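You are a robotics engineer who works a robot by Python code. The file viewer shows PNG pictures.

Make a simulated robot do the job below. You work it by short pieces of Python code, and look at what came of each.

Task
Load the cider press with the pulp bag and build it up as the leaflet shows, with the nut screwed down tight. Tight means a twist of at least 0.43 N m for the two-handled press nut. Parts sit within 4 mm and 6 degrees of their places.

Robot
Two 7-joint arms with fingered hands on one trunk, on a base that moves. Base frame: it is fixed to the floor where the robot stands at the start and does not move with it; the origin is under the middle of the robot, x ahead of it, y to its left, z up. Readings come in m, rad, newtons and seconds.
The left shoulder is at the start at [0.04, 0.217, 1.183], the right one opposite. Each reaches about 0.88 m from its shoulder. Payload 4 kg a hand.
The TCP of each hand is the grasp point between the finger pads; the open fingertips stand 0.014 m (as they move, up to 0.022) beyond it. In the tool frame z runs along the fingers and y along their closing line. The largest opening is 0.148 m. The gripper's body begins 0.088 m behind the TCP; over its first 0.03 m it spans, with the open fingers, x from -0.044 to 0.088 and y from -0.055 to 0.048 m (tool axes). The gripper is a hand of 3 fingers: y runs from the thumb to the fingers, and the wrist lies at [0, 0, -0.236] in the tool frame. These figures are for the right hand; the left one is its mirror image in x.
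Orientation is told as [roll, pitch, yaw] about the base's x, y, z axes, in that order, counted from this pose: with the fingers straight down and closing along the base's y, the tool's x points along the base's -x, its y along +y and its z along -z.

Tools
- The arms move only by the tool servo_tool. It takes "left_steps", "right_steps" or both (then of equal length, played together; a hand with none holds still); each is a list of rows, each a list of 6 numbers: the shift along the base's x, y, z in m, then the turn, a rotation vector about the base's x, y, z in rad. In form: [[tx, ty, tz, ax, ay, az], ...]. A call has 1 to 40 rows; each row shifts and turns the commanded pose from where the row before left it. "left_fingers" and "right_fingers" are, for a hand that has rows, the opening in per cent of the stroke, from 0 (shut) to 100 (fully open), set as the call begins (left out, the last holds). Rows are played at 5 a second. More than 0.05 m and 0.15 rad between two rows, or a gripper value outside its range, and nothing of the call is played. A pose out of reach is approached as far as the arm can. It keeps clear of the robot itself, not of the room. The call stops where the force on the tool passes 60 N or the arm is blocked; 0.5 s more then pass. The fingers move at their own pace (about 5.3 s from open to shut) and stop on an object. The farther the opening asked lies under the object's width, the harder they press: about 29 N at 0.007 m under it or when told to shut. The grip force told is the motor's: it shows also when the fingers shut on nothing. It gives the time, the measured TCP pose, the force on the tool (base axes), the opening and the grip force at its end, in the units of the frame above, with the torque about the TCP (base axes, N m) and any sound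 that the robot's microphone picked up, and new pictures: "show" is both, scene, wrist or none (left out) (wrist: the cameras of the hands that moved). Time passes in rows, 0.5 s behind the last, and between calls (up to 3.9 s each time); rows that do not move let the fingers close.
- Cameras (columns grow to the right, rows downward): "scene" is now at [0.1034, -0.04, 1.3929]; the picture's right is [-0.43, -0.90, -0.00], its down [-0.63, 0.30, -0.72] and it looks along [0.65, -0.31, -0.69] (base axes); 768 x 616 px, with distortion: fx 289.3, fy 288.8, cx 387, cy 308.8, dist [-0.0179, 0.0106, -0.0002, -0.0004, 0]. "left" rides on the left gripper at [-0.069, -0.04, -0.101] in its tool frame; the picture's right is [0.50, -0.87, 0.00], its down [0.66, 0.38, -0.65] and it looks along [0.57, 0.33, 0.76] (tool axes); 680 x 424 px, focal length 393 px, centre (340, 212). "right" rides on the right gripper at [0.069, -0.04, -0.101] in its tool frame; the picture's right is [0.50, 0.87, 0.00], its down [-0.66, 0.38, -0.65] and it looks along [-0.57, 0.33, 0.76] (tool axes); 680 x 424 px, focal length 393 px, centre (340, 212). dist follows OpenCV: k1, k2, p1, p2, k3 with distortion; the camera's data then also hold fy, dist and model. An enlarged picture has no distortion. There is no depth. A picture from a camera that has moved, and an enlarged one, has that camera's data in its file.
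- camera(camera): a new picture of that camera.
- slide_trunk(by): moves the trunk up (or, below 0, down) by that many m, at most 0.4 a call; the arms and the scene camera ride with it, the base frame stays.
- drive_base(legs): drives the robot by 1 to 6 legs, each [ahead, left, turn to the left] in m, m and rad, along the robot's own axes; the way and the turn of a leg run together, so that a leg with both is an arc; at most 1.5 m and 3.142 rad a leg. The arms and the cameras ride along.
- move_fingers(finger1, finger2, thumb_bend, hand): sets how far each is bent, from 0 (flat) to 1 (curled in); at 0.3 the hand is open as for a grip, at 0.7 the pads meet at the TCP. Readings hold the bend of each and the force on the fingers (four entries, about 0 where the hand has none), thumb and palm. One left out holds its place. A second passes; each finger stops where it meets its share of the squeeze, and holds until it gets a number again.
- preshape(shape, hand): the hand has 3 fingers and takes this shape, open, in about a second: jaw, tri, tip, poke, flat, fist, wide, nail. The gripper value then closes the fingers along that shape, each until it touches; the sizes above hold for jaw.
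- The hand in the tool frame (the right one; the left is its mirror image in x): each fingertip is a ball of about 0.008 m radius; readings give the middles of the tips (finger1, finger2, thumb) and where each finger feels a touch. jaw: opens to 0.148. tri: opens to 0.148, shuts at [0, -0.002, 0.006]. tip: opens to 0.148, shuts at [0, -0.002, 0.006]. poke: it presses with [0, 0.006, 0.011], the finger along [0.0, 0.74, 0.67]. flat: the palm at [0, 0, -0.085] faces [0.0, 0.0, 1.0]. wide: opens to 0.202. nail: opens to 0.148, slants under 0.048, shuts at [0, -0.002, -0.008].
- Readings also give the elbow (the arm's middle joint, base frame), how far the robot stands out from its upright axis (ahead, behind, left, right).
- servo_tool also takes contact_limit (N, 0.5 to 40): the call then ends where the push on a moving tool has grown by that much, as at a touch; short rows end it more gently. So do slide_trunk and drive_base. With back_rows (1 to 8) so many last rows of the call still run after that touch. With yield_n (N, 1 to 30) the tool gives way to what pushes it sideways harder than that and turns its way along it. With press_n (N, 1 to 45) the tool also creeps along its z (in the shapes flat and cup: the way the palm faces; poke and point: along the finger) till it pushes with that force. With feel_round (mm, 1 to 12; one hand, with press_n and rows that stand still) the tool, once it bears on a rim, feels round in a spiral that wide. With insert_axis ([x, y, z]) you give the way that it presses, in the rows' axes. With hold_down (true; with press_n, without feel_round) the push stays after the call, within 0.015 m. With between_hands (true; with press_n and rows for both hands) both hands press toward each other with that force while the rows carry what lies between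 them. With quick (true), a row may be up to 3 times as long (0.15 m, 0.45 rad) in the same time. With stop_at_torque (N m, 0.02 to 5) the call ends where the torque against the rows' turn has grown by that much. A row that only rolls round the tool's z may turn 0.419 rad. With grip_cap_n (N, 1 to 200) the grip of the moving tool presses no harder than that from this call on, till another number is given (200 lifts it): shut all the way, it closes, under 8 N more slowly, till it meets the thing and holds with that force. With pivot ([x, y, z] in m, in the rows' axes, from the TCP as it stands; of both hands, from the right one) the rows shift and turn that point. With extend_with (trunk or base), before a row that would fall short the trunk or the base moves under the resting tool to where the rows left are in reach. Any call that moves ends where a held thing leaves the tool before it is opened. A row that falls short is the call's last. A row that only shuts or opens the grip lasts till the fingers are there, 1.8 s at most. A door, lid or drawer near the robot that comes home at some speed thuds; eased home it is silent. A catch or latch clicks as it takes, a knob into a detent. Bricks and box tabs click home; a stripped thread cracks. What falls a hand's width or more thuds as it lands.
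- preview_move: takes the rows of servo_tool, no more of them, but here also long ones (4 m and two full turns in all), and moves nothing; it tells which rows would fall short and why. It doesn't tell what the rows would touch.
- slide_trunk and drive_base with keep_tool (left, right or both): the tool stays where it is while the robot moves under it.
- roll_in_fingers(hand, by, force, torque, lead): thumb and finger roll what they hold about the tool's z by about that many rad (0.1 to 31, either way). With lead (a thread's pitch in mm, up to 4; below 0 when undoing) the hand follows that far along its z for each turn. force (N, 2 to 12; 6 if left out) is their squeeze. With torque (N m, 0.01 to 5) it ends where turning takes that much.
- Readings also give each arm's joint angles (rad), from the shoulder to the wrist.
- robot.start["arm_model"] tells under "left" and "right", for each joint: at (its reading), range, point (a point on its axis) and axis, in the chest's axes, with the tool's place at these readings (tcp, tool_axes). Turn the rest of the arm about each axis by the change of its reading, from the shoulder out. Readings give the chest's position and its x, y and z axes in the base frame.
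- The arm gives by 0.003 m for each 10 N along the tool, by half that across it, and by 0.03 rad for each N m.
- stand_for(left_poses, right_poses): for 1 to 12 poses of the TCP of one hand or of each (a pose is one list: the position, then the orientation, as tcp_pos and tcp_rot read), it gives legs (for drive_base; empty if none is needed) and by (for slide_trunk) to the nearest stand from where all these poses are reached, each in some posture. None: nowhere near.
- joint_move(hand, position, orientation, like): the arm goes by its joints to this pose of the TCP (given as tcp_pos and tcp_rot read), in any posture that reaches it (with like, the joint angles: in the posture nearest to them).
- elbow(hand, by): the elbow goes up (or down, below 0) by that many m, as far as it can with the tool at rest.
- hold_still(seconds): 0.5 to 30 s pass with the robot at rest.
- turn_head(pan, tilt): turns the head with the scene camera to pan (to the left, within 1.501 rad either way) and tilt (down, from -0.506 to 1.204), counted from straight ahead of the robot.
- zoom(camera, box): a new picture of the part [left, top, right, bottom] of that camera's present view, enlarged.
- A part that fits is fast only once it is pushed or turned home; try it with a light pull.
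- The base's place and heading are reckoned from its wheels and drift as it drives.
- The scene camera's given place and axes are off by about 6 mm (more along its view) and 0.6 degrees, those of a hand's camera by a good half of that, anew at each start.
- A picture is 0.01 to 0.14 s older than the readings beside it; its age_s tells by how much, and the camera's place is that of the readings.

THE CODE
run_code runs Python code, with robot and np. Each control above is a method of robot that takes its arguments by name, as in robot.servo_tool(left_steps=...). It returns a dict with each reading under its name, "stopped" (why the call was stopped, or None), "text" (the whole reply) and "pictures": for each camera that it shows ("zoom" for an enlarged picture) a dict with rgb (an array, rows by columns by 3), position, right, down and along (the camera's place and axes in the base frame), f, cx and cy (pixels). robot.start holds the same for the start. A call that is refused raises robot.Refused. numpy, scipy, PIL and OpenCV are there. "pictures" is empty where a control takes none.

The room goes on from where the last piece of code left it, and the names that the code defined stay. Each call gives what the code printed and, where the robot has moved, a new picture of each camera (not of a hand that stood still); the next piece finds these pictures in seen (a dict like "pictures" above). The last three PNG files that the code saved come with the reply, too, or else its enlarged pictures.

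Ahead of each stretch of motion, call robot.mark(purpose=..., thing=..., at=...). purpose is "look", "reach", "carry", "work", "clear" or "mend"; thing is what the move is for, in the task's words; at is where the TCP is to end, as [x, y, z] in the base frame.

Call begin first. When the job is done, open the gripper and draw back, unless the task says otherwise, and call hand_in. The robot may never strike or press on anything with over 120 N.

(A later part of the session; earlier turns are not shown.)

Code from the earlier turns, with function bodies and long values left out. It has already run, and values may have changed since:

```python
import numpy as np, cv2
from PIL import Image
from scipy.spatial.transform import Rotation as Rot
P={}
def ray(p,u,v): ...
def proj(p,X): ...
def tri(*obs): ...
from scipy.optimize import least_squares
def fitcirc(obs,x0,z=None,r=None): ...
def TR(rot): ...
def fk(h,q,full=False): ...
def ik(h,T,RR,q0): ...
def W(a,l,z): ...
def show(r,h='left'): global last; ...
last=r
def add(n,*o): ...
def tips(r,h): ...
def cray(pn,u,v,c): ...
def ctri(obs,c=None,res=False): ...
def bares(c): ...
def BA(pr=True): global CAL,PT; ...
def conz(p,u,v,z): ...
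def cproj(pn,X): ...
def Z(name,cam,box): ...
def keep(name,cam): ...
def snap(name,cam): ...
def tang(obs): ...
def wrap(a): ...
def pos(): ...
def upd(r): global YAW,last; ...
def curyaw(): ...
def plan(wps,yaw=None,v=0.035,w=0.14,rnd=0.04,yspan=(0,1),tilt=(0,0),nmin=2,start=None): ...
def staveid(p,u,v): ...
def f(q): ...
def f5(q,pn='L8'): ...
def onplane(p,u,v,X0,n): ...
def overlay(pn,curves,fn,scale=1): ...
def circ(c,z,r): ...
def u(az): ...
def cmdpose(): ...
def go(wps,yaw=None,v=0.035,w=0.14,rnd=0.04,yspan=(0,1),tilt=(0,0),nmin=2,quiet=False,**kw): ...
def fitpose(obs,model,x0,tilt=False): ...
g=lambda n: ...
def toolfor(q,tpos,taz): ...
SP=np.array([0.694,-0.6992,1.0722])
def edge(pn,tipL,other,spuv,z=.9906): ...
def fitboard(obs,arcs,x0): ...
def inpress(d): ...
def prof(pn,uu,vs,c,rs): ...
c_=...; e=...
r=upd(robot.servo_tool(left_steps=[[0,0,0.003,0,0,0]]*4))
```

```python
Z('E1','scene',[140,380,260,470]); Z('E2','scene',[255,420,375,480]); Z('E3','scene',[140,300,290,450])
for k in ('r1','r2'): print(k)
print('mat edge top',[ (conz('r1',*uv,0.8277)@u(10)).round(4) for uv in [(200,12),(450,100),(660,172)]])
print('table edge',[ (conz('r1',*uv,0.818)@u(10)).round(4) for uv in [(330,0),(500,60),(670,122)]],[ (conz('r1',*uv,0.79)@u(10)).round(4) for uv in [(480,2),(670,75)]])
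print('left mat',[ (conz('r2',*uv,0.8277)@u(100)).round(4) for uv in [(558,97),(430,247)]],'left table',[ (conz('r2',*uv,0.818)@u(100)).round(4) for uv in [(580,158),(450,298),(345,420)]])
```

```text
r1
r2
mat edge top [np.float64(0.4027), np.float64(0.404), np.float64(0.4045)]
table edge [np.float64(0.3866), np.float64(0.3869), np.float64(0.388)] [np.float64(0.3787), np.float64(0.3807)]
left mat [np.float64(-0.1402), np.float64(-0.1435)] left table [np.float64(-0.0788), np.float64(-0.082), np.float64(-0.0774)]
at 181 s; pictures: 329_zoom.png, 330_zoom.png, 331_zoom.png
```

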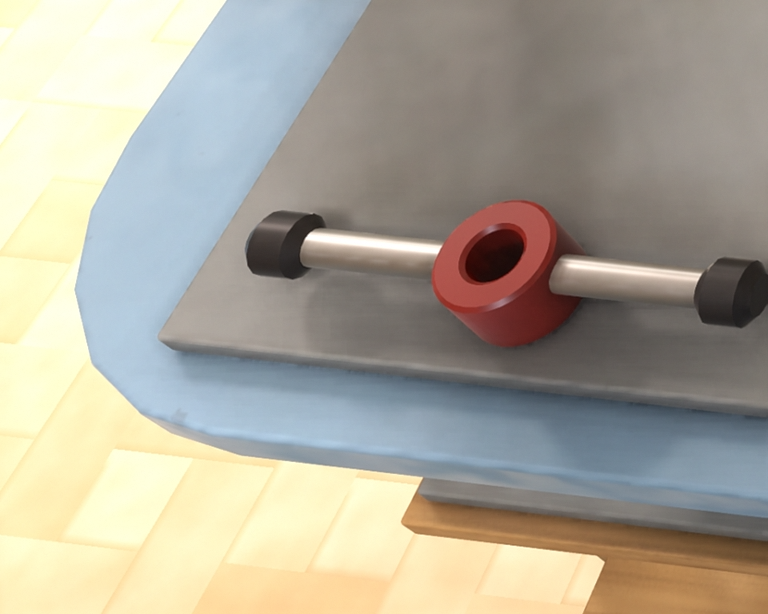

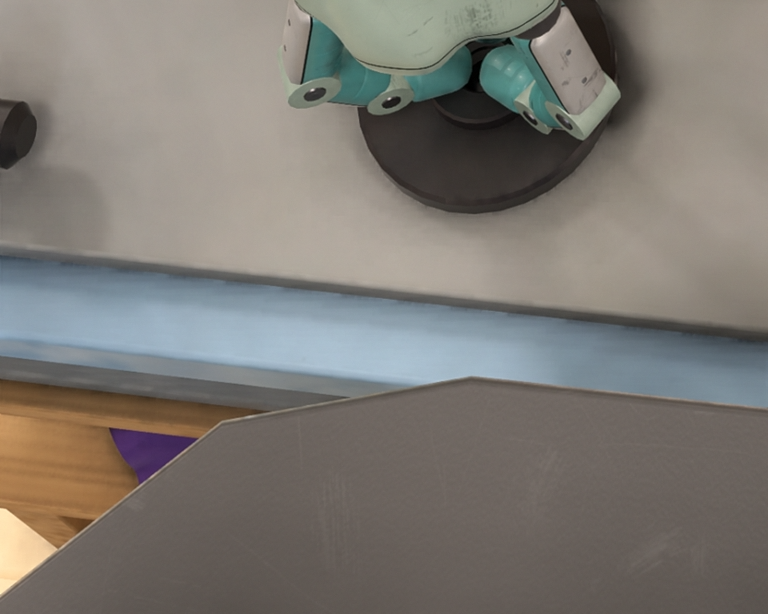

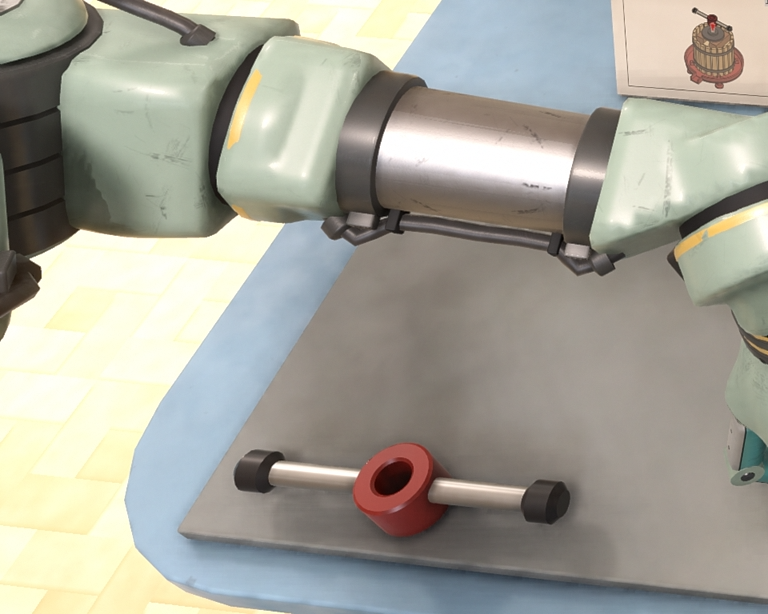

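```python
Z('E4','scene',[152,415,188,445]); Z('E5','scene',[505,450,555,490]); Z('E6','right',[330,90,420,190])
ax=u(10)
for pn,top,bot,edge_ in (('E2',[(300,283),(700,324)],[(300,291),(700,334)],[(100,350),(350,376)]),('E1',[(400,366),(700,400)],[(400,377),(700,411)],[(400,464),(700,497)])):
    for t_,b_,e_ in zip(top,bot,edge_):
        X=conz(pn,*t_,0.8277); Y=onplane(pn,*b_,X,ax); print(pn,X.round(4),round(X@ax,4),'step',round(X[2]-Y[2],4),'strip',round((X-conz(pn,*e_,Y[2]))@ax,4))
print('left edge',[conz('H1',*uv,0.8277).round(4) for uv in [(412,25),(340,147),(178,398),(40,608)]],conz('E1',159,338,.8277))
```

```text
E2 [ 0.4773 -0.3802  0.8277] 0.404 step 0.0084 strip 0.0243
E2 [ 0.5004 -0.5146  0.8277] 0.4035 step 0.0104 strip 0.0234
E1 [ 0.4421 -0.1545  0.8277] 0.4085 step 0.0118 strip 0.0277
E1 [ 0.4596 -0.2628  0.8277] 0.407 step 0.0117 strip 0.027
left edge [array([ 0.7161, -0.0181,  0.8277]), array([ 0.6729, -0.0266,  0.8277]), array([ 0.5921, -0.0386,  0.8277]), array([ 0.5324, -0.0469,  0.8277])] [ 0.42780708 -0.06500877  0.8277    ]
at 181 s; pictures: 332_zoom.png, 333_zoom.png, 334_zoom.png
```

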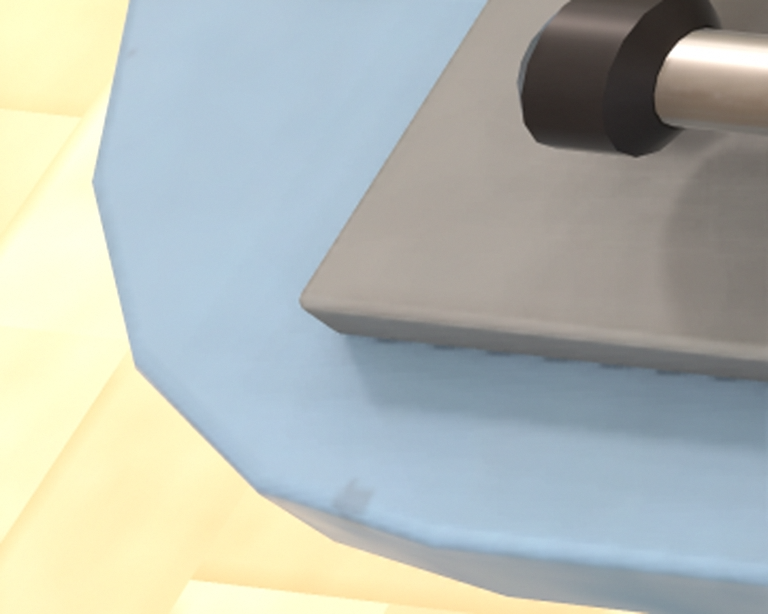

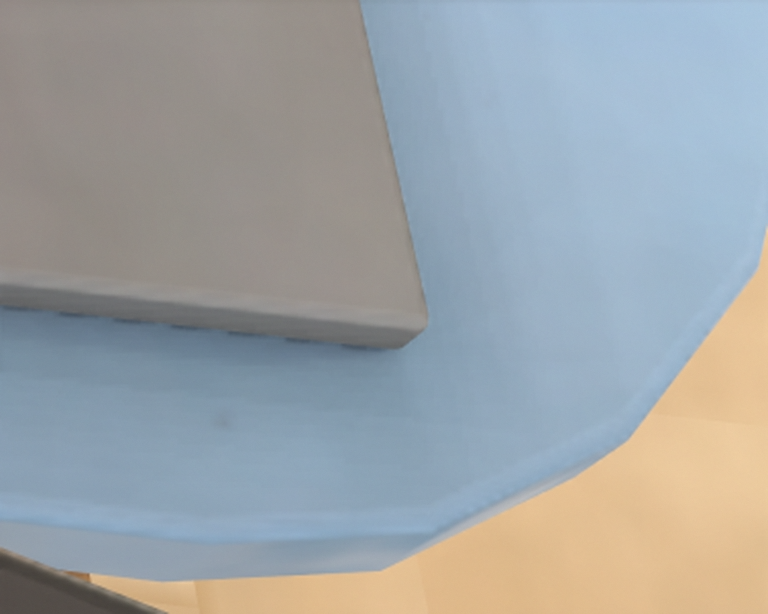

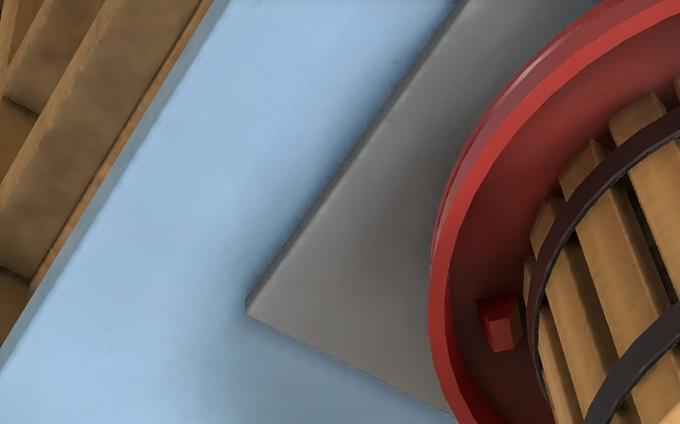

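```python
snap('L29','left')
c_=conz('L29',331,179,0.847); print(c_)
Dc=np.array([0.5573,-0.4157,0])
robot.mark(purpose='mend',thing='pressure disc',at=[Dc[0],Dc[1],0.8475])
r=go([Dc+[0,0,0.872]],yaw=np.radians(9.5),w=0.148,left_fingers=74,quiet=True)
r=upd(robot.preshape(shape='jaw',hand='left'))
r=go([Dc+[0,0,0.8475]],yaw=np.radians(9.5),v=0.006,left_fingers=70,contact_limit=4)
snap('L29','left')
```

```text
[ 0.55915925 -0.41501886  0.847     ]
t 186.6 stopped None
  tcp_pos [0.5571, -0.4151, 0.8469]
  tcp_rot [0.002, -0.002, 0.166]
  ft_force [0.6, -0.4, -0.5]
  moment [-0.01, 0.01, -0.01]
  opening 0.1016
  gripper_force 0.0
  bend [0.43, 0.42, 0.43]
  finger forces [0.0, 0.1, 0.0, 0.0, 0.0, 0.0]
  fingertips [[-0.0515, 0.0289, 0.0062], [0.0512, 0.0307, 0.0057], [0.001, -0.0589, 0.0052]]
  joint angles [1.494, 0.604, -2.162, 2.066, -2.321, 1.244, -0.323]
  elbow [0.4907, -0.1833, 1.2306]
  left joints allow a turn about the tool's z of [2.967, -4.014]
  chest [0.2136, -0.6439, 1.2733] [0.2061, -0.6463, 0.166]
at 187 s; pictures: scene, left
```

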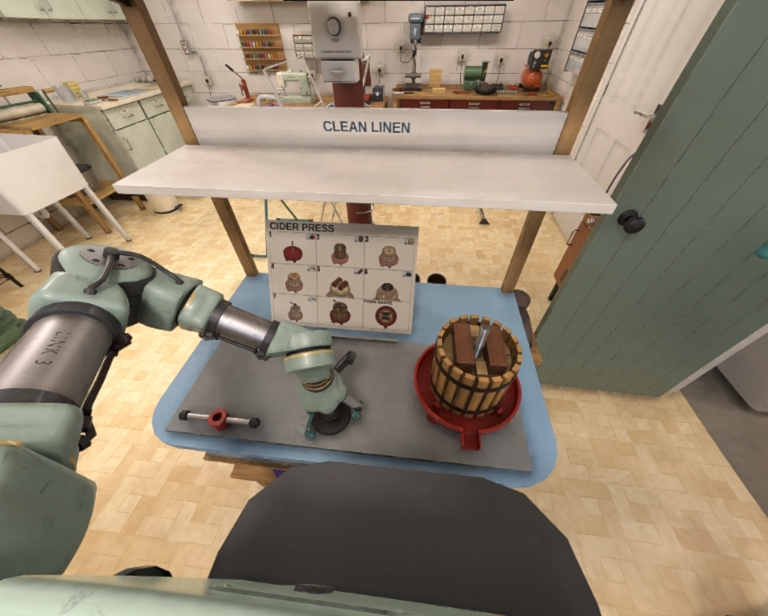

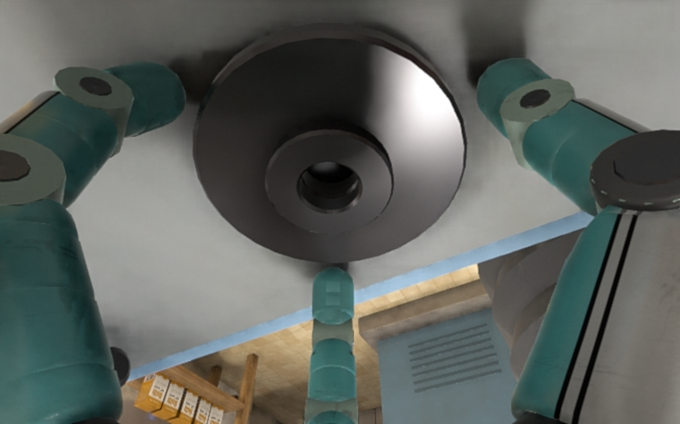

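```python
E=np.array([0.556,-0.0432,0]); tg_=E-0.018*u(99)+[0,0,0.8463]
robot.mark(purpose='mend',thing='pressure disc',at=list(tg_))
rows=plan([tg_],np.radians(9.2),0.02,0.1,start=cmdpose()); pv=robot.preview_move(left_steps=rows); print(len(rows),pv['text'])
r=upd(robot.servo_tool(left_steps=[[0]*6]+rows,left_fingers=61)); show(r)
snap('L34','left');Z('S11','scene',[120,310,250,420])
```

```text
21 every row is in reach
left fingertips at the last pose, as now bent (base frame): [[0.604, -0.024, 0.84], [0.503, -0.039, 0.84], [0.568, -0.119, 0.84]]
t 192.2 stopped None
  tcp_pos [0.5583, -0.0612, 0.8452]
  tcp_rot [-0.007, 0.001, 0.157]
  ft_force [0.4, -1.9, 1.4]
  moment [-0.1, -0.03, -0.01]
  opening 0.0913
  gripper_force 0.1
  bend [0.45, 0.45, 0.45]
  finger forces [0.1, 0.0, 0.0, 0.0, 2.9, 0.1]
  fingertips [[-0.0458, 0.0268, 0.0062], [0.046, 0.0262, 0.0053], [-0.0002, -0.0542, 0.0058]]
  joint angles [1.487, 1.152, -2.122, 1.4, -1.78, 1.103, -1.649]
  elbow [0.3242, -0.0748, 1.243]
  left_touch [None, None, [0.001, -0.0514, 0.0079]]
  left joints allow a turn about the tool's z of [1.222, -4.712]
  heard thud
  chest [0.2124, -0.6409, 1.2726] [0.2061, -0.6463, 0.166]
at 193 s; pictures: scene, left, 347_zoom.png
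```

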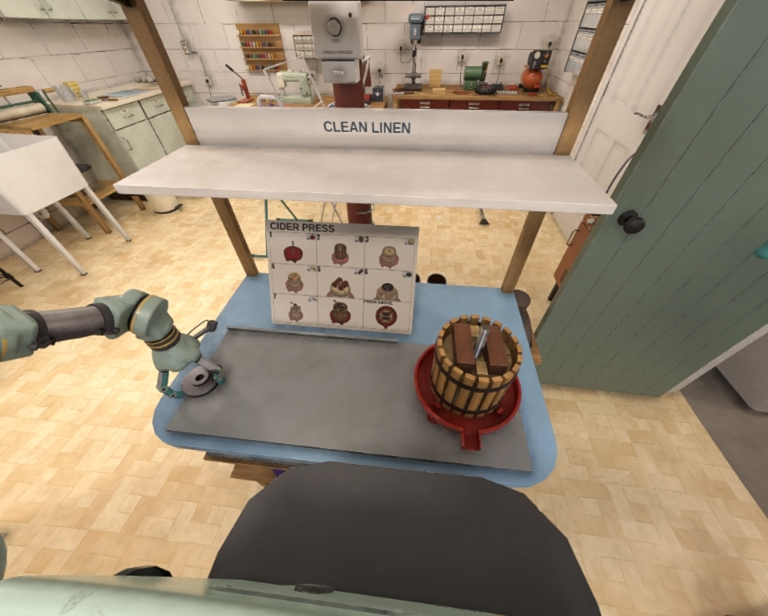

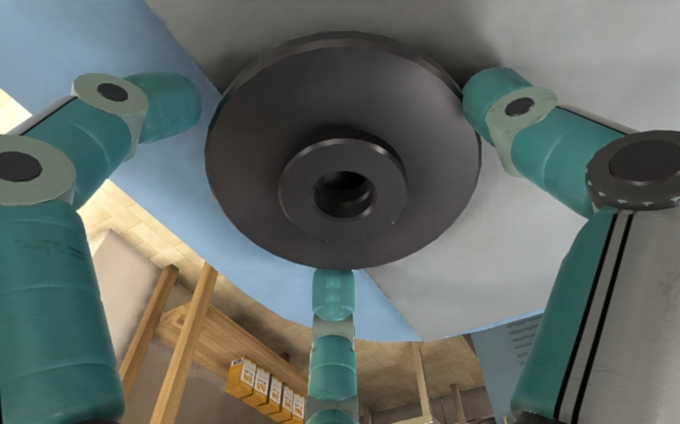

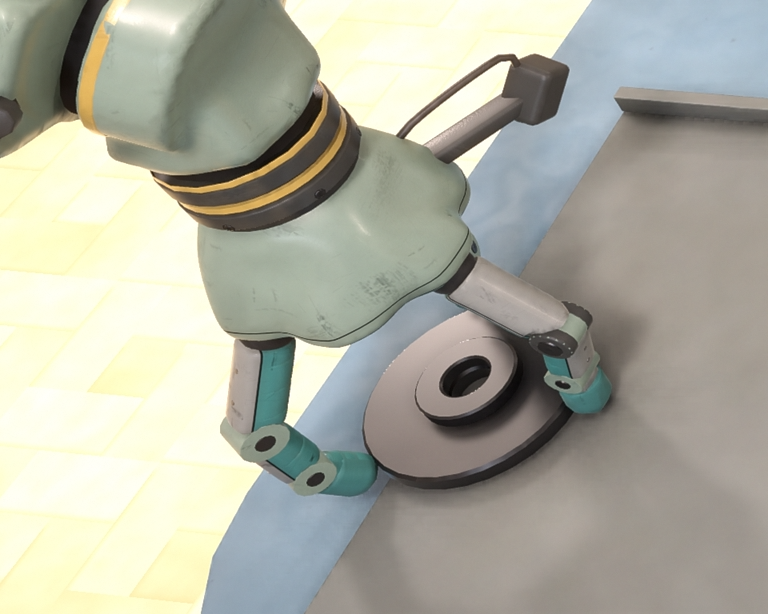

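```python
ed=np.array([conz('L34',*uv,0.8285) for uv in [(146,2),(222,95),(366,268),(422,340)]]); print(ed.round(4), (ed@u(99)).round(4))
c_,e=fitcirc([('L34',[(313,194),(344,170),(376,194),(344,221)])],[.55,-.06,.846,.0108],z=0.8455); print(c_,c_[:3]@u(99))
c2,e=fitcirc([('L34',[(204,150),(215,195),(255,245),(345,270),(430,245),(472,192),(482,150)])],[.55,-.06,.846,.045],r=0.0450); print(c2,c2[:3]@u(99))
print(pos()@u(99))
print('table edge',[(conz('L34',*uv,0.818)@u(99)).round(4) for uv in [(5,92),(110,180),(215,265)]])
Z('N1','right',[380,0,680,120]); Z('N2','scene',[100,440,400,600]); Z('N3','left',[400,270,560,424])
```

```text
[[ 0.6258 -0.0365  0.8285]
 [ 0.596  -0.0415  0.8285]
 [ 0.5039 -0.058   0.8285]
 [ 0.4381 -0.068   0.8285]] [-0.134  -0.1342 -0.1361 -0.1356]
[ 0.5573 -0.0675  0.8455  0.0103] -0.15384989035709243
[ 0.5586 -0.0676  0.8382  0.045 ] -0.15415202399570424
-0.14778388827638328
table edge [np.float64(-0.0666), np.float64(-0.0672), np.float64(-0.0695)]
at 193 s; pictures: 349_zoom.png, 350_zoom.png, 351_zoom.png
```

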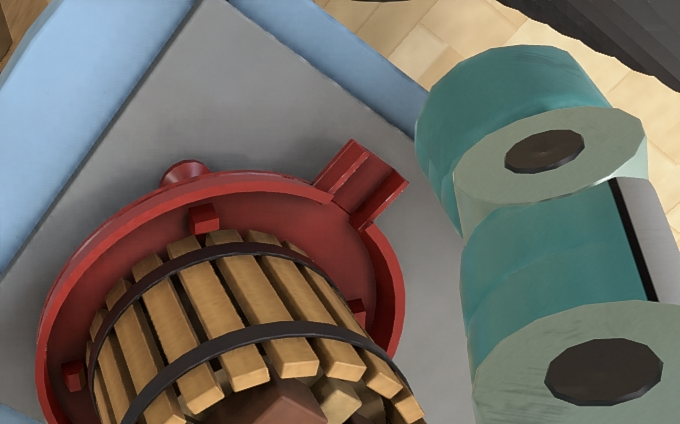

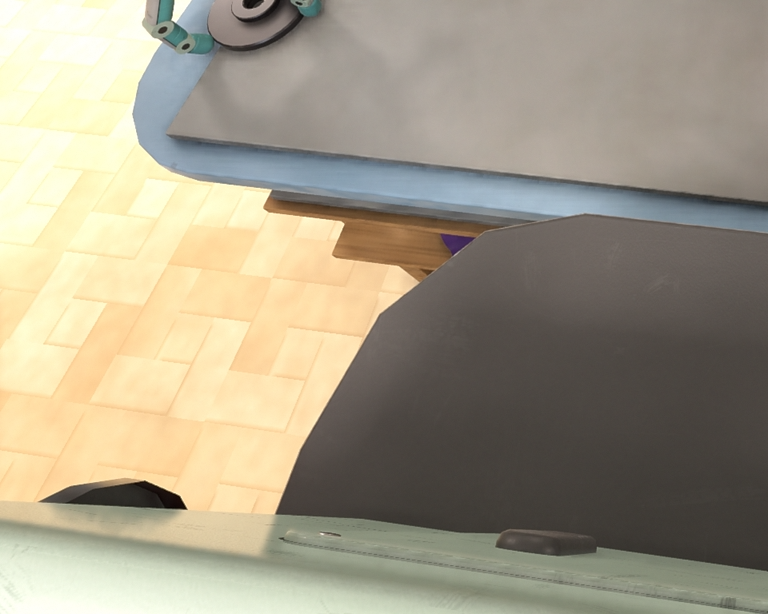

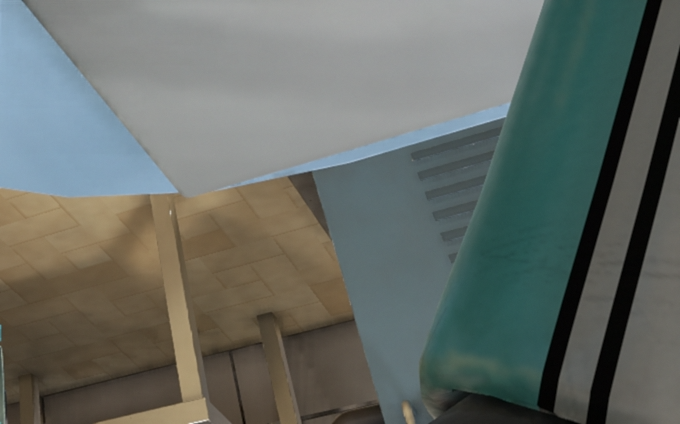

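```python
p0=pos()
r=go([p0+0.0235*u(99)+[0,0,0.0005]],yaw=np.radians(9.0),v=0.005)
snap('L34','left');Z('S11','scene',[120,310,250,420])
```

```text
t 195.4 stopped None
  tcp_pos [0.5532, -0.0384, 0.8463]
  tcp_rot [-0.005, 0.0, 0.158]
  ft_force [0.3, -0.4, 1.3]
  moment [-0.15, -0.04, 0.02]
  opening 0.0898
  gripper_force 0.0
  bend [0.46, 0.45, 0.47]
  finger forces [0.1, 0.0, 0.0, 0.0, 2.5, 0.0]
  fingertips [[-0.0458, 0.0268, 0.0062], [0.046, 0.0262, 0.0053], [0.0001, -0.0525, 0.0072]]
  joint angles [1.473, 1.164, -2.11, 1.328, -1.738, 1.112, -1.747]
  elbow [0.3243, -0.0716, 1.2411]
  left_touch [None, None, [0.0003, -0.0559, 0.0127]]
  left joints allow a turn about the tool's z of [1.222, -4.712]
  chest [0.2124, -0.6406, 1.2726] [0.2061, -0.6463, 0.166]
at 195 s; pictures: scene, left, 355_zoom.png
```

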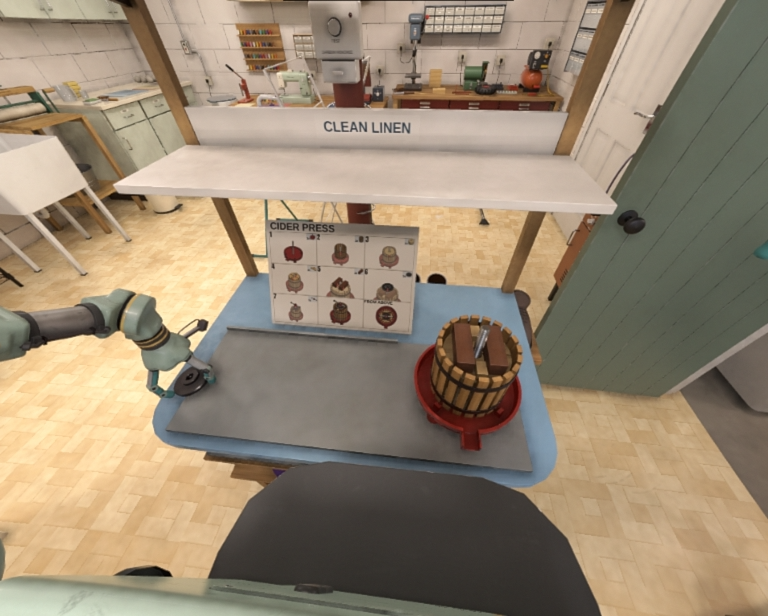

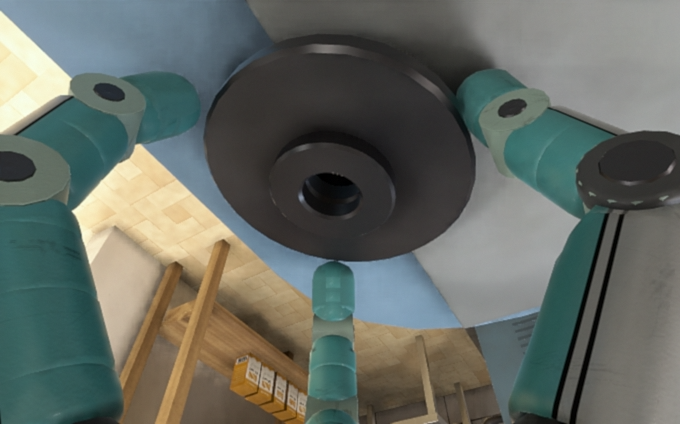

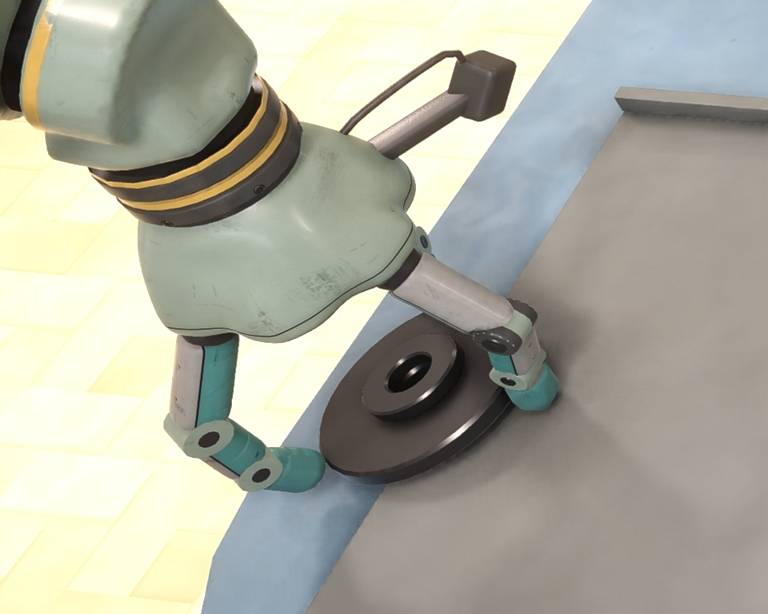

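```python
def fitdisc(obs,x0):
    th=np.linspace(0,2*np.pi,900)
    def f(q):
        Rm=Rot.from_rotvec(q[3]*u(9)+q[4]*u(99)).as_matrix(); e=[]
        for pn,rr,zz,l in obs:
            C=q[:3]+np.c_[rr*np.cos(th),rr*np.sin(th),zz+0*th]@Rm.T
            for uv in l:
                o,dd=cray(pn,*uv,CAL); n=Rm[:,2]; c0=q[:3]+n*zz; X=o+dd*((c0-o)@n)/(dd@n); e.append(np.linalg.norm(X-c0)-rr)
        return np.array(e)*1000
    so=least_squares(f,x0,x_scale=.01); q=so.x; print('disc',q[:3].round(4),np.degrees(q[3:]).round(1),np.std(so.fun).round(2)); return q
oL=[('L34',.0104,.0165,[(302,193),(332,171),(362,193),(332,217)]),('L34',.0208,.016,[(268,188),(285,220),(333,238),(380,220),(397,190)]),('L34',.0452,.0072,[(203,140),(213,190),(255,238),(340,262),(425,243),(465,205),(477,165)]),('L34',.0441,.0083,[(245,77),(320,53),(400,72),(455,120)])]
q=fitdisc(oL,[.554,-.04,.828,-.2,0])
oS=[('S11',.0104,.0165,[(386,382),(404,358),(431,360),(412,386)]),('S11',.0452,.0072,[(319,430),(335,385),(380,340),(420,314)]),('S11',.0441,.0083,[(365,472),(420,455),(470,420)])]
qs=fitdisc(oS,[.554,-.04,.828,-.2,0]); print(q[:3]@u(99))
```

```text
disc [ 0.5523 -0.0426  0.8286] [-6.3 -0.2] 0.83
disc [ 0.5495 -0.0391  0.8292] [-9.5  0.7] 0.46
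-0.1284744314663741
at 195 s; pictures: none, as the robot has not moved
```

```python
Z('L35','left',[190,25,490,275]); Z('S15','scene',[165,360,222,402])
def disccurves(q):
    Rm=Rot.from_rotvec(q[3]*u(9)+q[4]*u(99)).as_matrix()
    return [q[:3]+circ([0,0],zz,rr)@Rm.T for rr,zz in ((.0104,.0165),(.0208,.016),(.0452,.0072),(.0452,.001))]
Image.fromarray(cv2.resize(np.clip(P['L35']['rgb']*1.5,0,255).astype(np.uint8),None,fx=2,fy=2,interpolation=cv2.INTER_CUBIC)).save('a.png')
overlay('S15',disccurves(qs),'o2.png',1)
```

```text
at 195 s; pictures: a.png, o2.png
```

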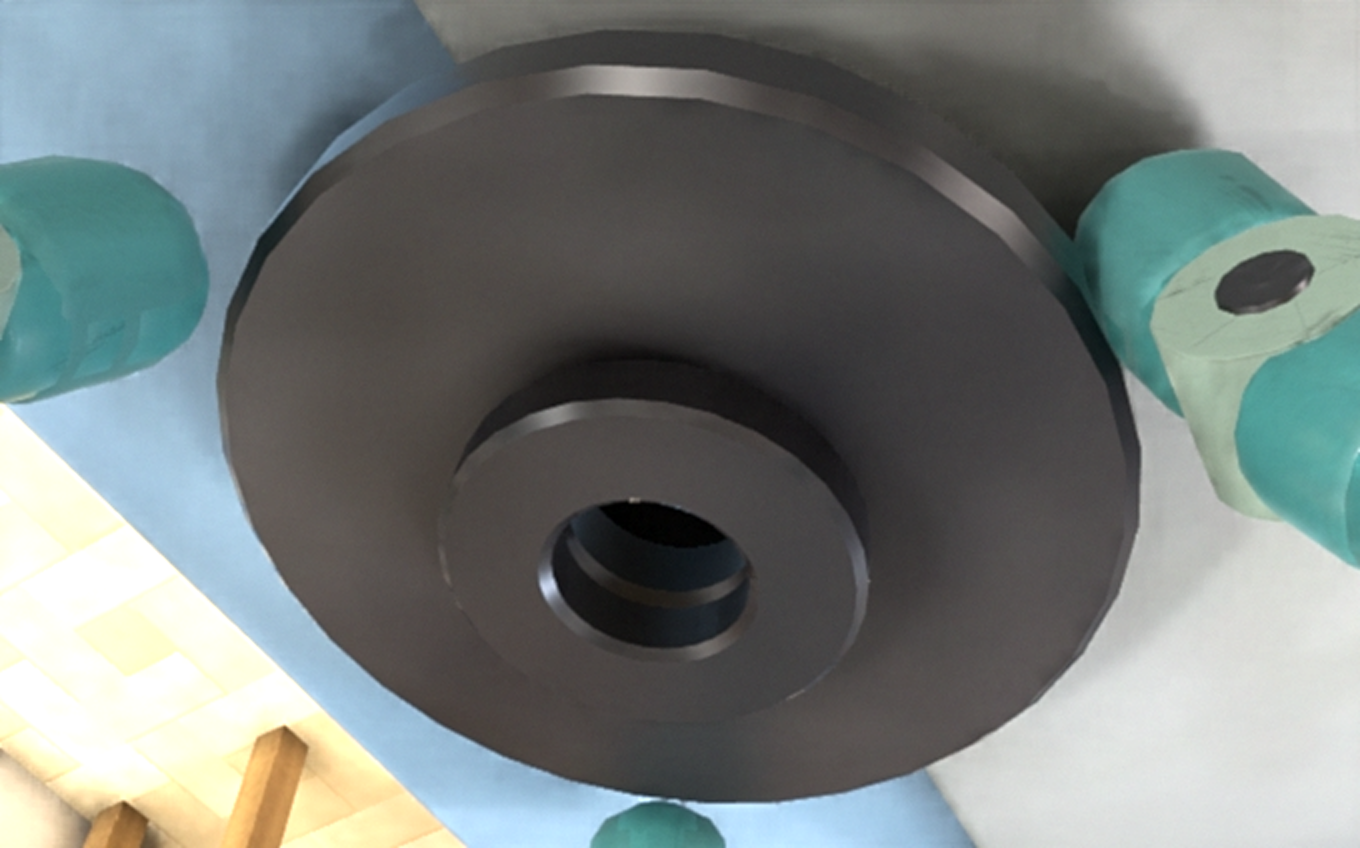

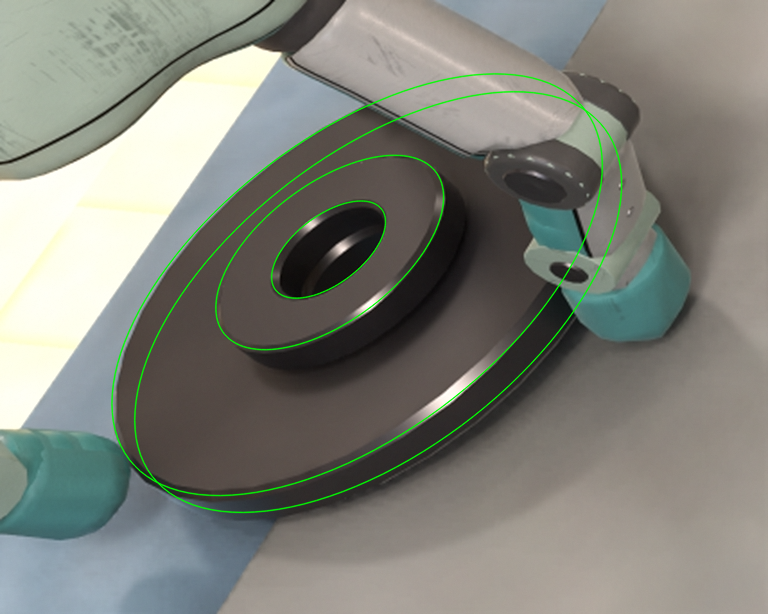

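```python
h=lambda l:[(a/2-.25,b_/2-.25) for a,b_ in l]
oL=[('L35',.0452,.0068,h([(217,383),(228,310),(258,242),(310,178),(385,122),(480,83),(590,65),(705,69),(820,97),(930,148),(1012,210),(1075,285),(1120,362),(1141,450),(1138,525),(1121,592),(1089,651),(1040,705),(985,745),(915,773),(840,794),(760,803),(670,800),(570,781),(470,741),(390,693),(320,628),(265,552),(230,470)])),('L35',.0205,.0155,h([(455,475),(500,430),(570,402),(640,399),(720,415),(800,462),(855,530),(869,580),(855,635),(810,688)]))]
q=fitdisc(oL,[.554,-.04,.828,-.2,0]); q_=fitdisc(oL[:1],[.554,-.04,.828,-.2,0])
print(q[:3]@u(99), tips(last,'left').round(4))
```

```text
disc [ 0.5534 -0.0437  0.8305] [-10.2   0.3] 0.17
disc [ 0.5534 -0.0437  0.8307] [-10.3   0.1] 0.16
-0.12969323945340885 [[ 0.5942 -0.0048  0.84  ]
 [ 0.5037 -0.0198  0.8409]
 [ 0.5614 -0.0903  0.8394]]
at 195 s; pictures: none, as the robot has not moved
```

```python
n_=Rot.from_rotvec(np.radians(-9.2)*u(9)).apply([0,0,1.]); B0=np.array([0.5530,-0.0435,0.8295])
robot.mark(purpose='reach',thing='pressure disc',at=list(B0+0.011*n_))
tl_=(np.radians(-9.2),0)
r=go([B0+0.018*n_,B0+0.008*n_],yaw=np.radians(9.0),tilt=tl_,yspan=(0,0.3),rnd=0.002,v=0.003,w=0.06,contact_limit=4,left_fingers=65)
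snap('L34','left');Z('S15','scene',[140,340,230,415])
```

```text
t 198.3 stopped stopped in row 12 (left hand): the force on the tool changed by as much as was asked; the commanded pose now lies on the row's line, as far along as the tool got
  tcp_pos [0.5525, -0.0415, 0.8394]
  tcp_rot [-0.154, -0.003, 0.159]
  ft_force [-0.2, -1.0, 3.0]
  moment [0.1, -0.01, -0.01]
  opening 0.0959
  gripper_force 0.1
  bend [0.45, 0.44, 0.44]
  finger forces [2.1, 1.4, 0.1, 0.0, 0.0, 0.0]
  fingertips [[-0.0482, 0.0276, 0.0063], [0.0498, 0.0278, 0.0059], [-0.0001, -0.0564, 0.006]]
  joint angles [1.389, 1.164, -2.033, 1.201, -1.513, 1.129, -1.993]
  elbow [0.3196, -0.0747, 1.2289]
  left_touch [[-0.0474, 0.033, 0.0156], [0.0481, 0.0328, 0.0156], None]
  left joints allow a turn about the tool's z of [0.873, -5.061]
  stopped in row 12 (left hand) the force on the tool changed by as much as was asked; the commanded pose now lies on the row's line, as far along as the tool got
  chest [0.2122, -0.6404, 1.2726] [0.2061, -0.6463, 0.166]
at 198 s; pictures: scene, left, 362_zoom.png
```

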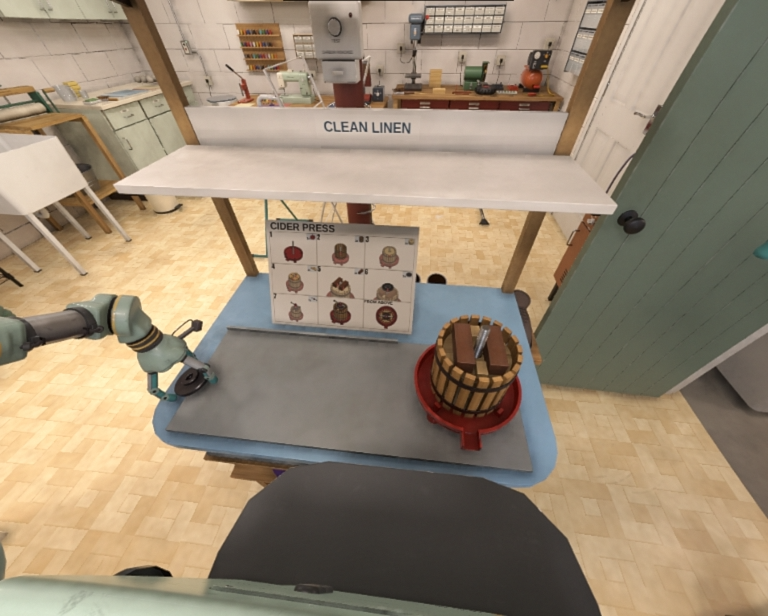

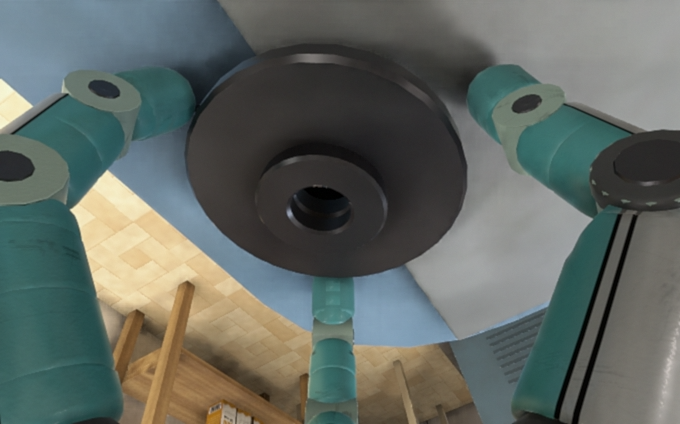

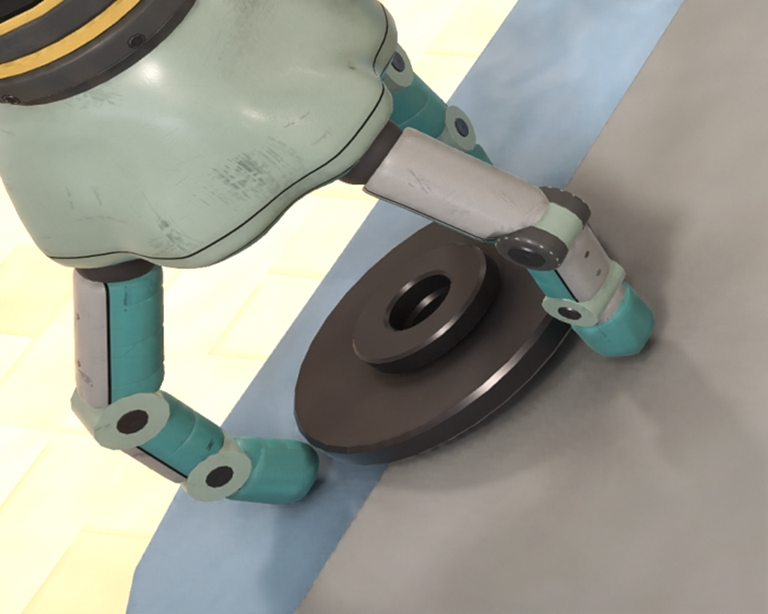

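```python
r=upd(robot.servo_tool(left_steps=[[0,0,0.0007,0,0,0]]+[[0]*6]*3,left_fingers=0,grip_cap_n=22)); show(r)
Z('L35','left',[170,30,490,290]);Z('S15','scene',[140,340,230,415])
```

```text
t 200.7 stopped None
  tcp_pos [0.5513, -0.0421, 0.8387]
  tcp_rot [-0.153, 0.001, 0.157]
  ft_force [-0.6, 1.0, -2.2]
  moment [0.04, -0.01, 0.0]
  opening 0.0803
  gripper_force 21.7
  bend [0.47, 0.47, 0.49]
  finger forces [20.0, 20.4, 0.0, 0.0, 18.7, 0.0]
  fingertips [[-0.0442, 0.0257, 0.0062], [0.0429, 0.0245, 0.0053], [0.0005, -0.0465, 0.0054]]
  joint angles [1.391, 1.166, -2.035, 1.208, -1.517, 1.131, -1.988]
  elbow [0.3175, -0.0752, 1.2306]
  left_mean force [0.03, 0.22, -0.31]
  left_touch [[-0.0407, 0.0235, 0.0051], [0.0389, 0.0225, 0.006], [0.0001, -0.0418, 0.0026]]
  right_mean force [0.02, 0.05, 0.08]
  left joints allow a turn about the tool's z of [0.873, -4.887]
  chest [0.2125, -0.6408, 1.2731] [0.2061, -0.6463, 0.166]
at 201 s; pictures: scene, left, 365_zoom.png, 366_zoom.png
```

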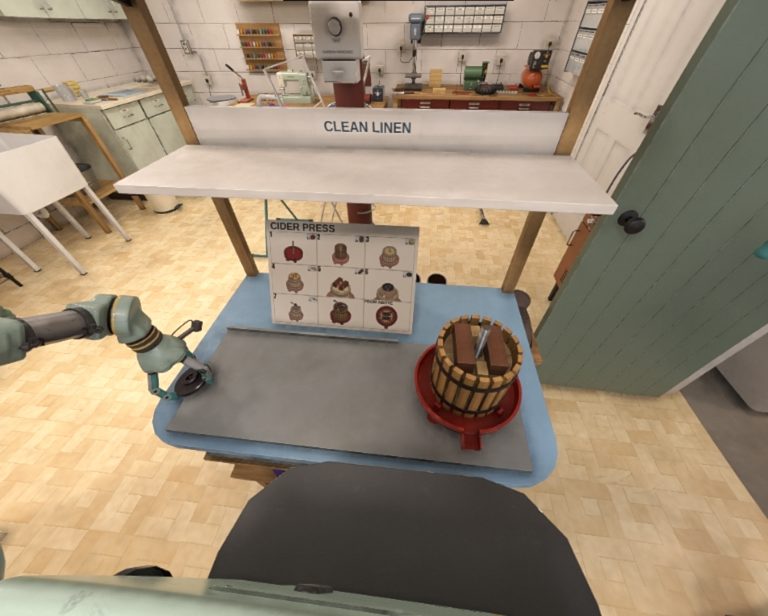

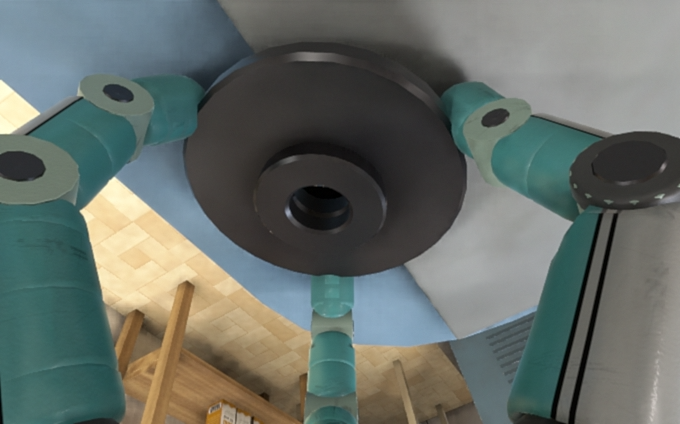

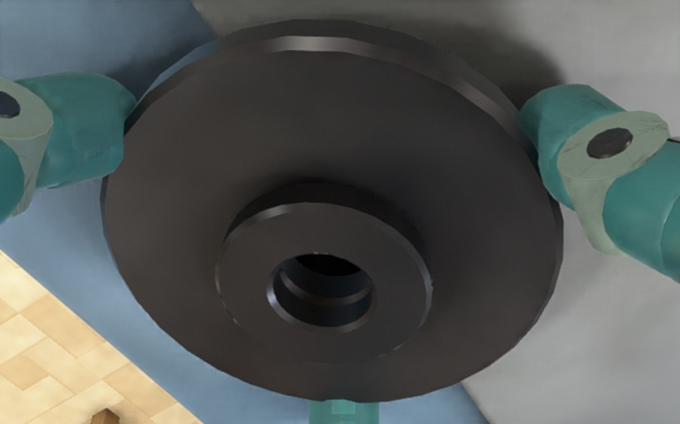

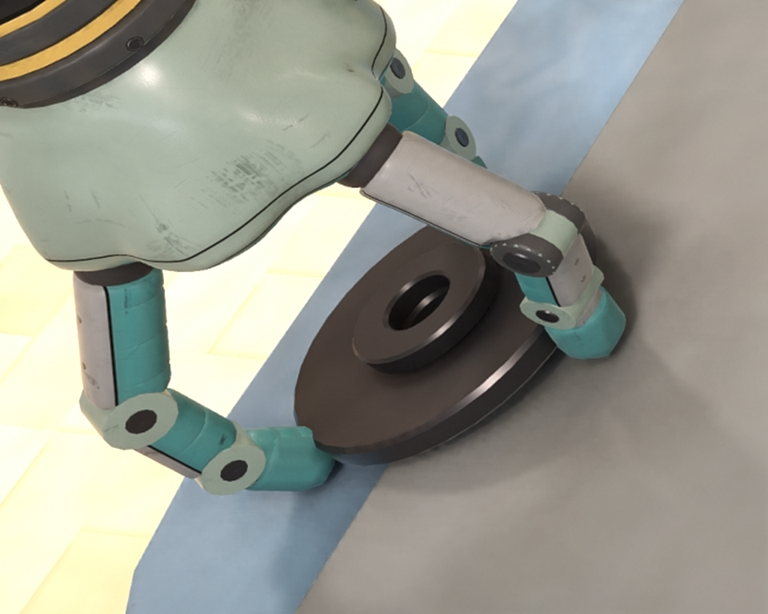

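```python
robot.mark(purpose='carry',thing='pressure disc',at=[SP[0],SP[1],1.036])
p0=pos()
r=go([p0+[0,0,0.018],p0+[0,0,0.03]-0.06*u(99)],yaw=np.radians(9),v=0.01,rnd=0.012,yspan=(0.15,1),w=0.05)
snap('L34','left');Z('L35','left',[170,30,490,290]);Z('S15','scene',[165,325,255,400])
```

```text
t 204.0 stopped None
  tcp_pos [0.5599, -0.1015, 0.867]
  tcp_rot [-0.003, 0.0, 0.157]
  ft_force [0.4, 0.4, -4.5]
  moment [0.0, 0.02, 0.0]
  opening 0.0804
  gripper_force 21.8
  bend [0.47, 0.47, 0.49]
  finger forces [20.6, 20.7, 0.1, 0.0, 17.9, 0.0]
  fingertips [[-0.0438, 0.0263, 0.0059], [0.0427, 0.026, 0.0057], [0.0005, -0.0465, 0.0054]]
  joint angles [1.543, 1.175, -2.105, 1.585, -1.916, 1.183, -1.484]
  elbow [0.3242, -0.0724, 1.2531]
  left_touch [[-0.0403, 0.0231, 0.0051], [0.0396, 0.0241, 0.0047], [0.001, -0.0413, 0.0021]]
  left joints allow a turn about the tool's z of [1.571, -4.538]
  chest [0.2127, -0.6409, 1.2731] [0.2061, -0.6463, 0.166]
at 204 s; pictures: scene, left, 371_zoom.png, 372_zoom.png
```

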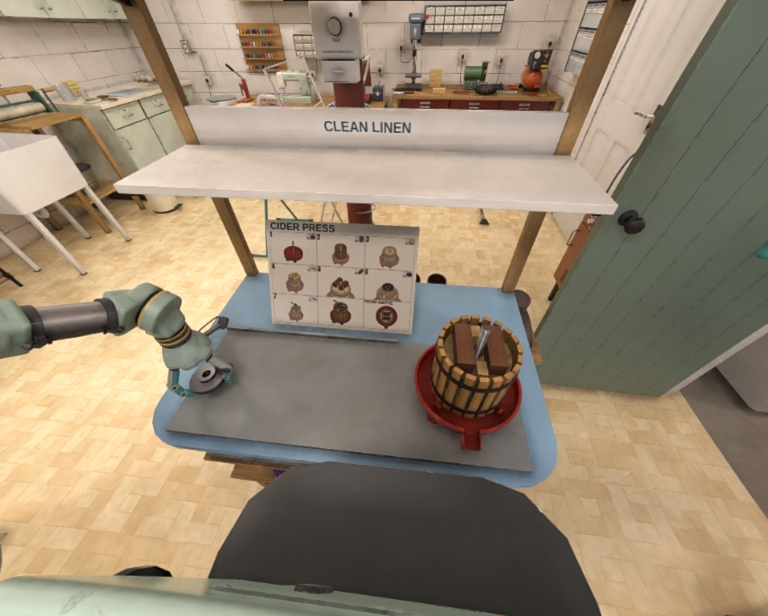

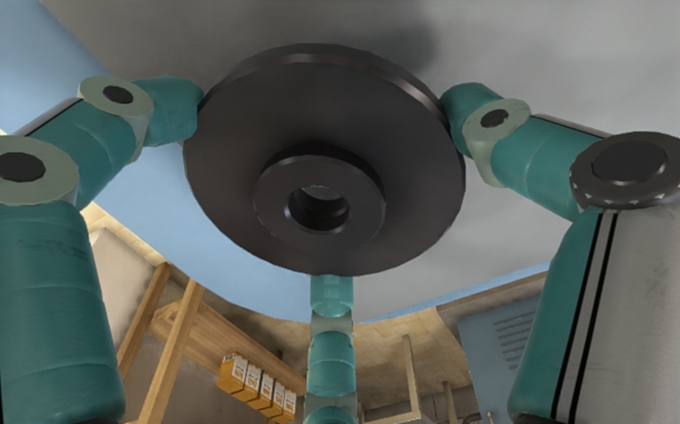

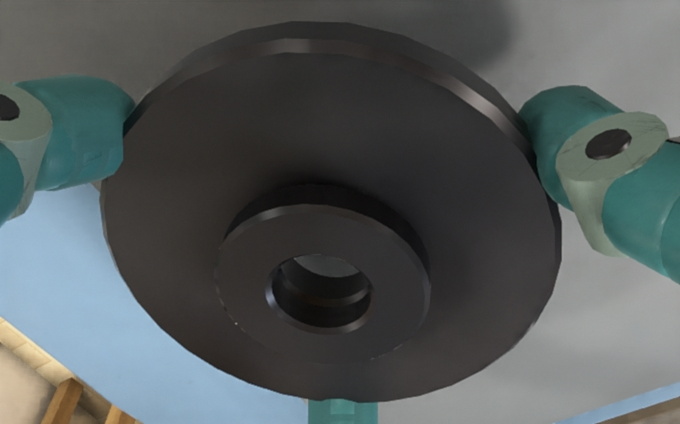

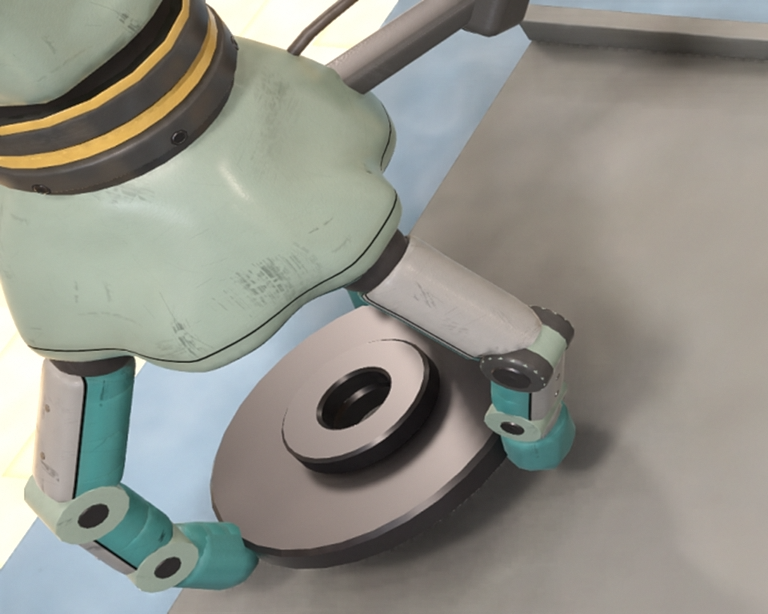

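```python
q=fitdisc([('L35',.0452,.0068,[(98,205),(105,245),(125,285),(155,322),(195,355),(250,383),(310,397),(370,403),(420,397),(465,381),(505,354),(535,320),(555,280),(562,240),(556,195),(530,140),(495,100),(450,70),(395,48),(335,38),(275,39),(220,53),(170,80),(135,112)])],[.56,-.1,.858,0,0]); print(q[:3]-pos())
tl_=(float(np.clip(-q[3],-.04,.04))-0.003,0); off=q[:3]-pos()
tg_=np.r_[SP[:2],0]-0.003*u(99)
r=go([[0.575,-0.25,0.93],[0.62,-0.47,1.10],[0.67,-0.63,1.135],tg_+[0,0,1.125],tg_+[0,0,1.094]],yaw=np.radians(9),tilt=tl_,v=0.03,rnd=[0.08,0.06,0.04,0.015])
snap('L29','left');Z('S12','scene',[430,275,550,385]); Z('R5','right',[440,160,600,310])
```

```text
disc [ 0.5607 -0.1005  0.8592] [-6.2  0. ] 0.37
[ 0.00080908  0.00102394 -0.00775004]
t 210.7 stopped None
  tcp_pos [0.6928, -0.7022, 1.0936]
  tcp_rot [0.036, -0.002, 0.16]
  ft_force [0.7, 0.0, -4.2]
  moment [-0.06, 0.02, -0.02]
  opening 0.0804
  gripper_force 21.8
  bend [0.47, 0.47, 0.49]
  finger forces [21.4, 21.8, 0.0, 0.1, 17.0, 0.0]
  fingertips [[-0.0438, 0.0263, 0.0059], [0.0427, 0.026, 0.0057], [0.0, -0.0458, 0.005]]
  joint angles [1.85, -0.185, -1.782, 1.248, -1.773, 1.745, -0.737]
  elbow [0.5652, -0.4602, 1.3644]
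  left_touch [[-0.0403, 0.0243, 0.0048], [0.0388, 0.0238, 0.0049], [0.0001, -0.0409, 0.0019]]
  left joints allow a turn about the tool's z of [2.269, -4.189]
  chest [0.2131, -0.6451, 1.2716] [0.2061, -0.6463, 0.166]
at 211 s; pictures: scene, left, 377_zoom.png, 378_zoom.png
```

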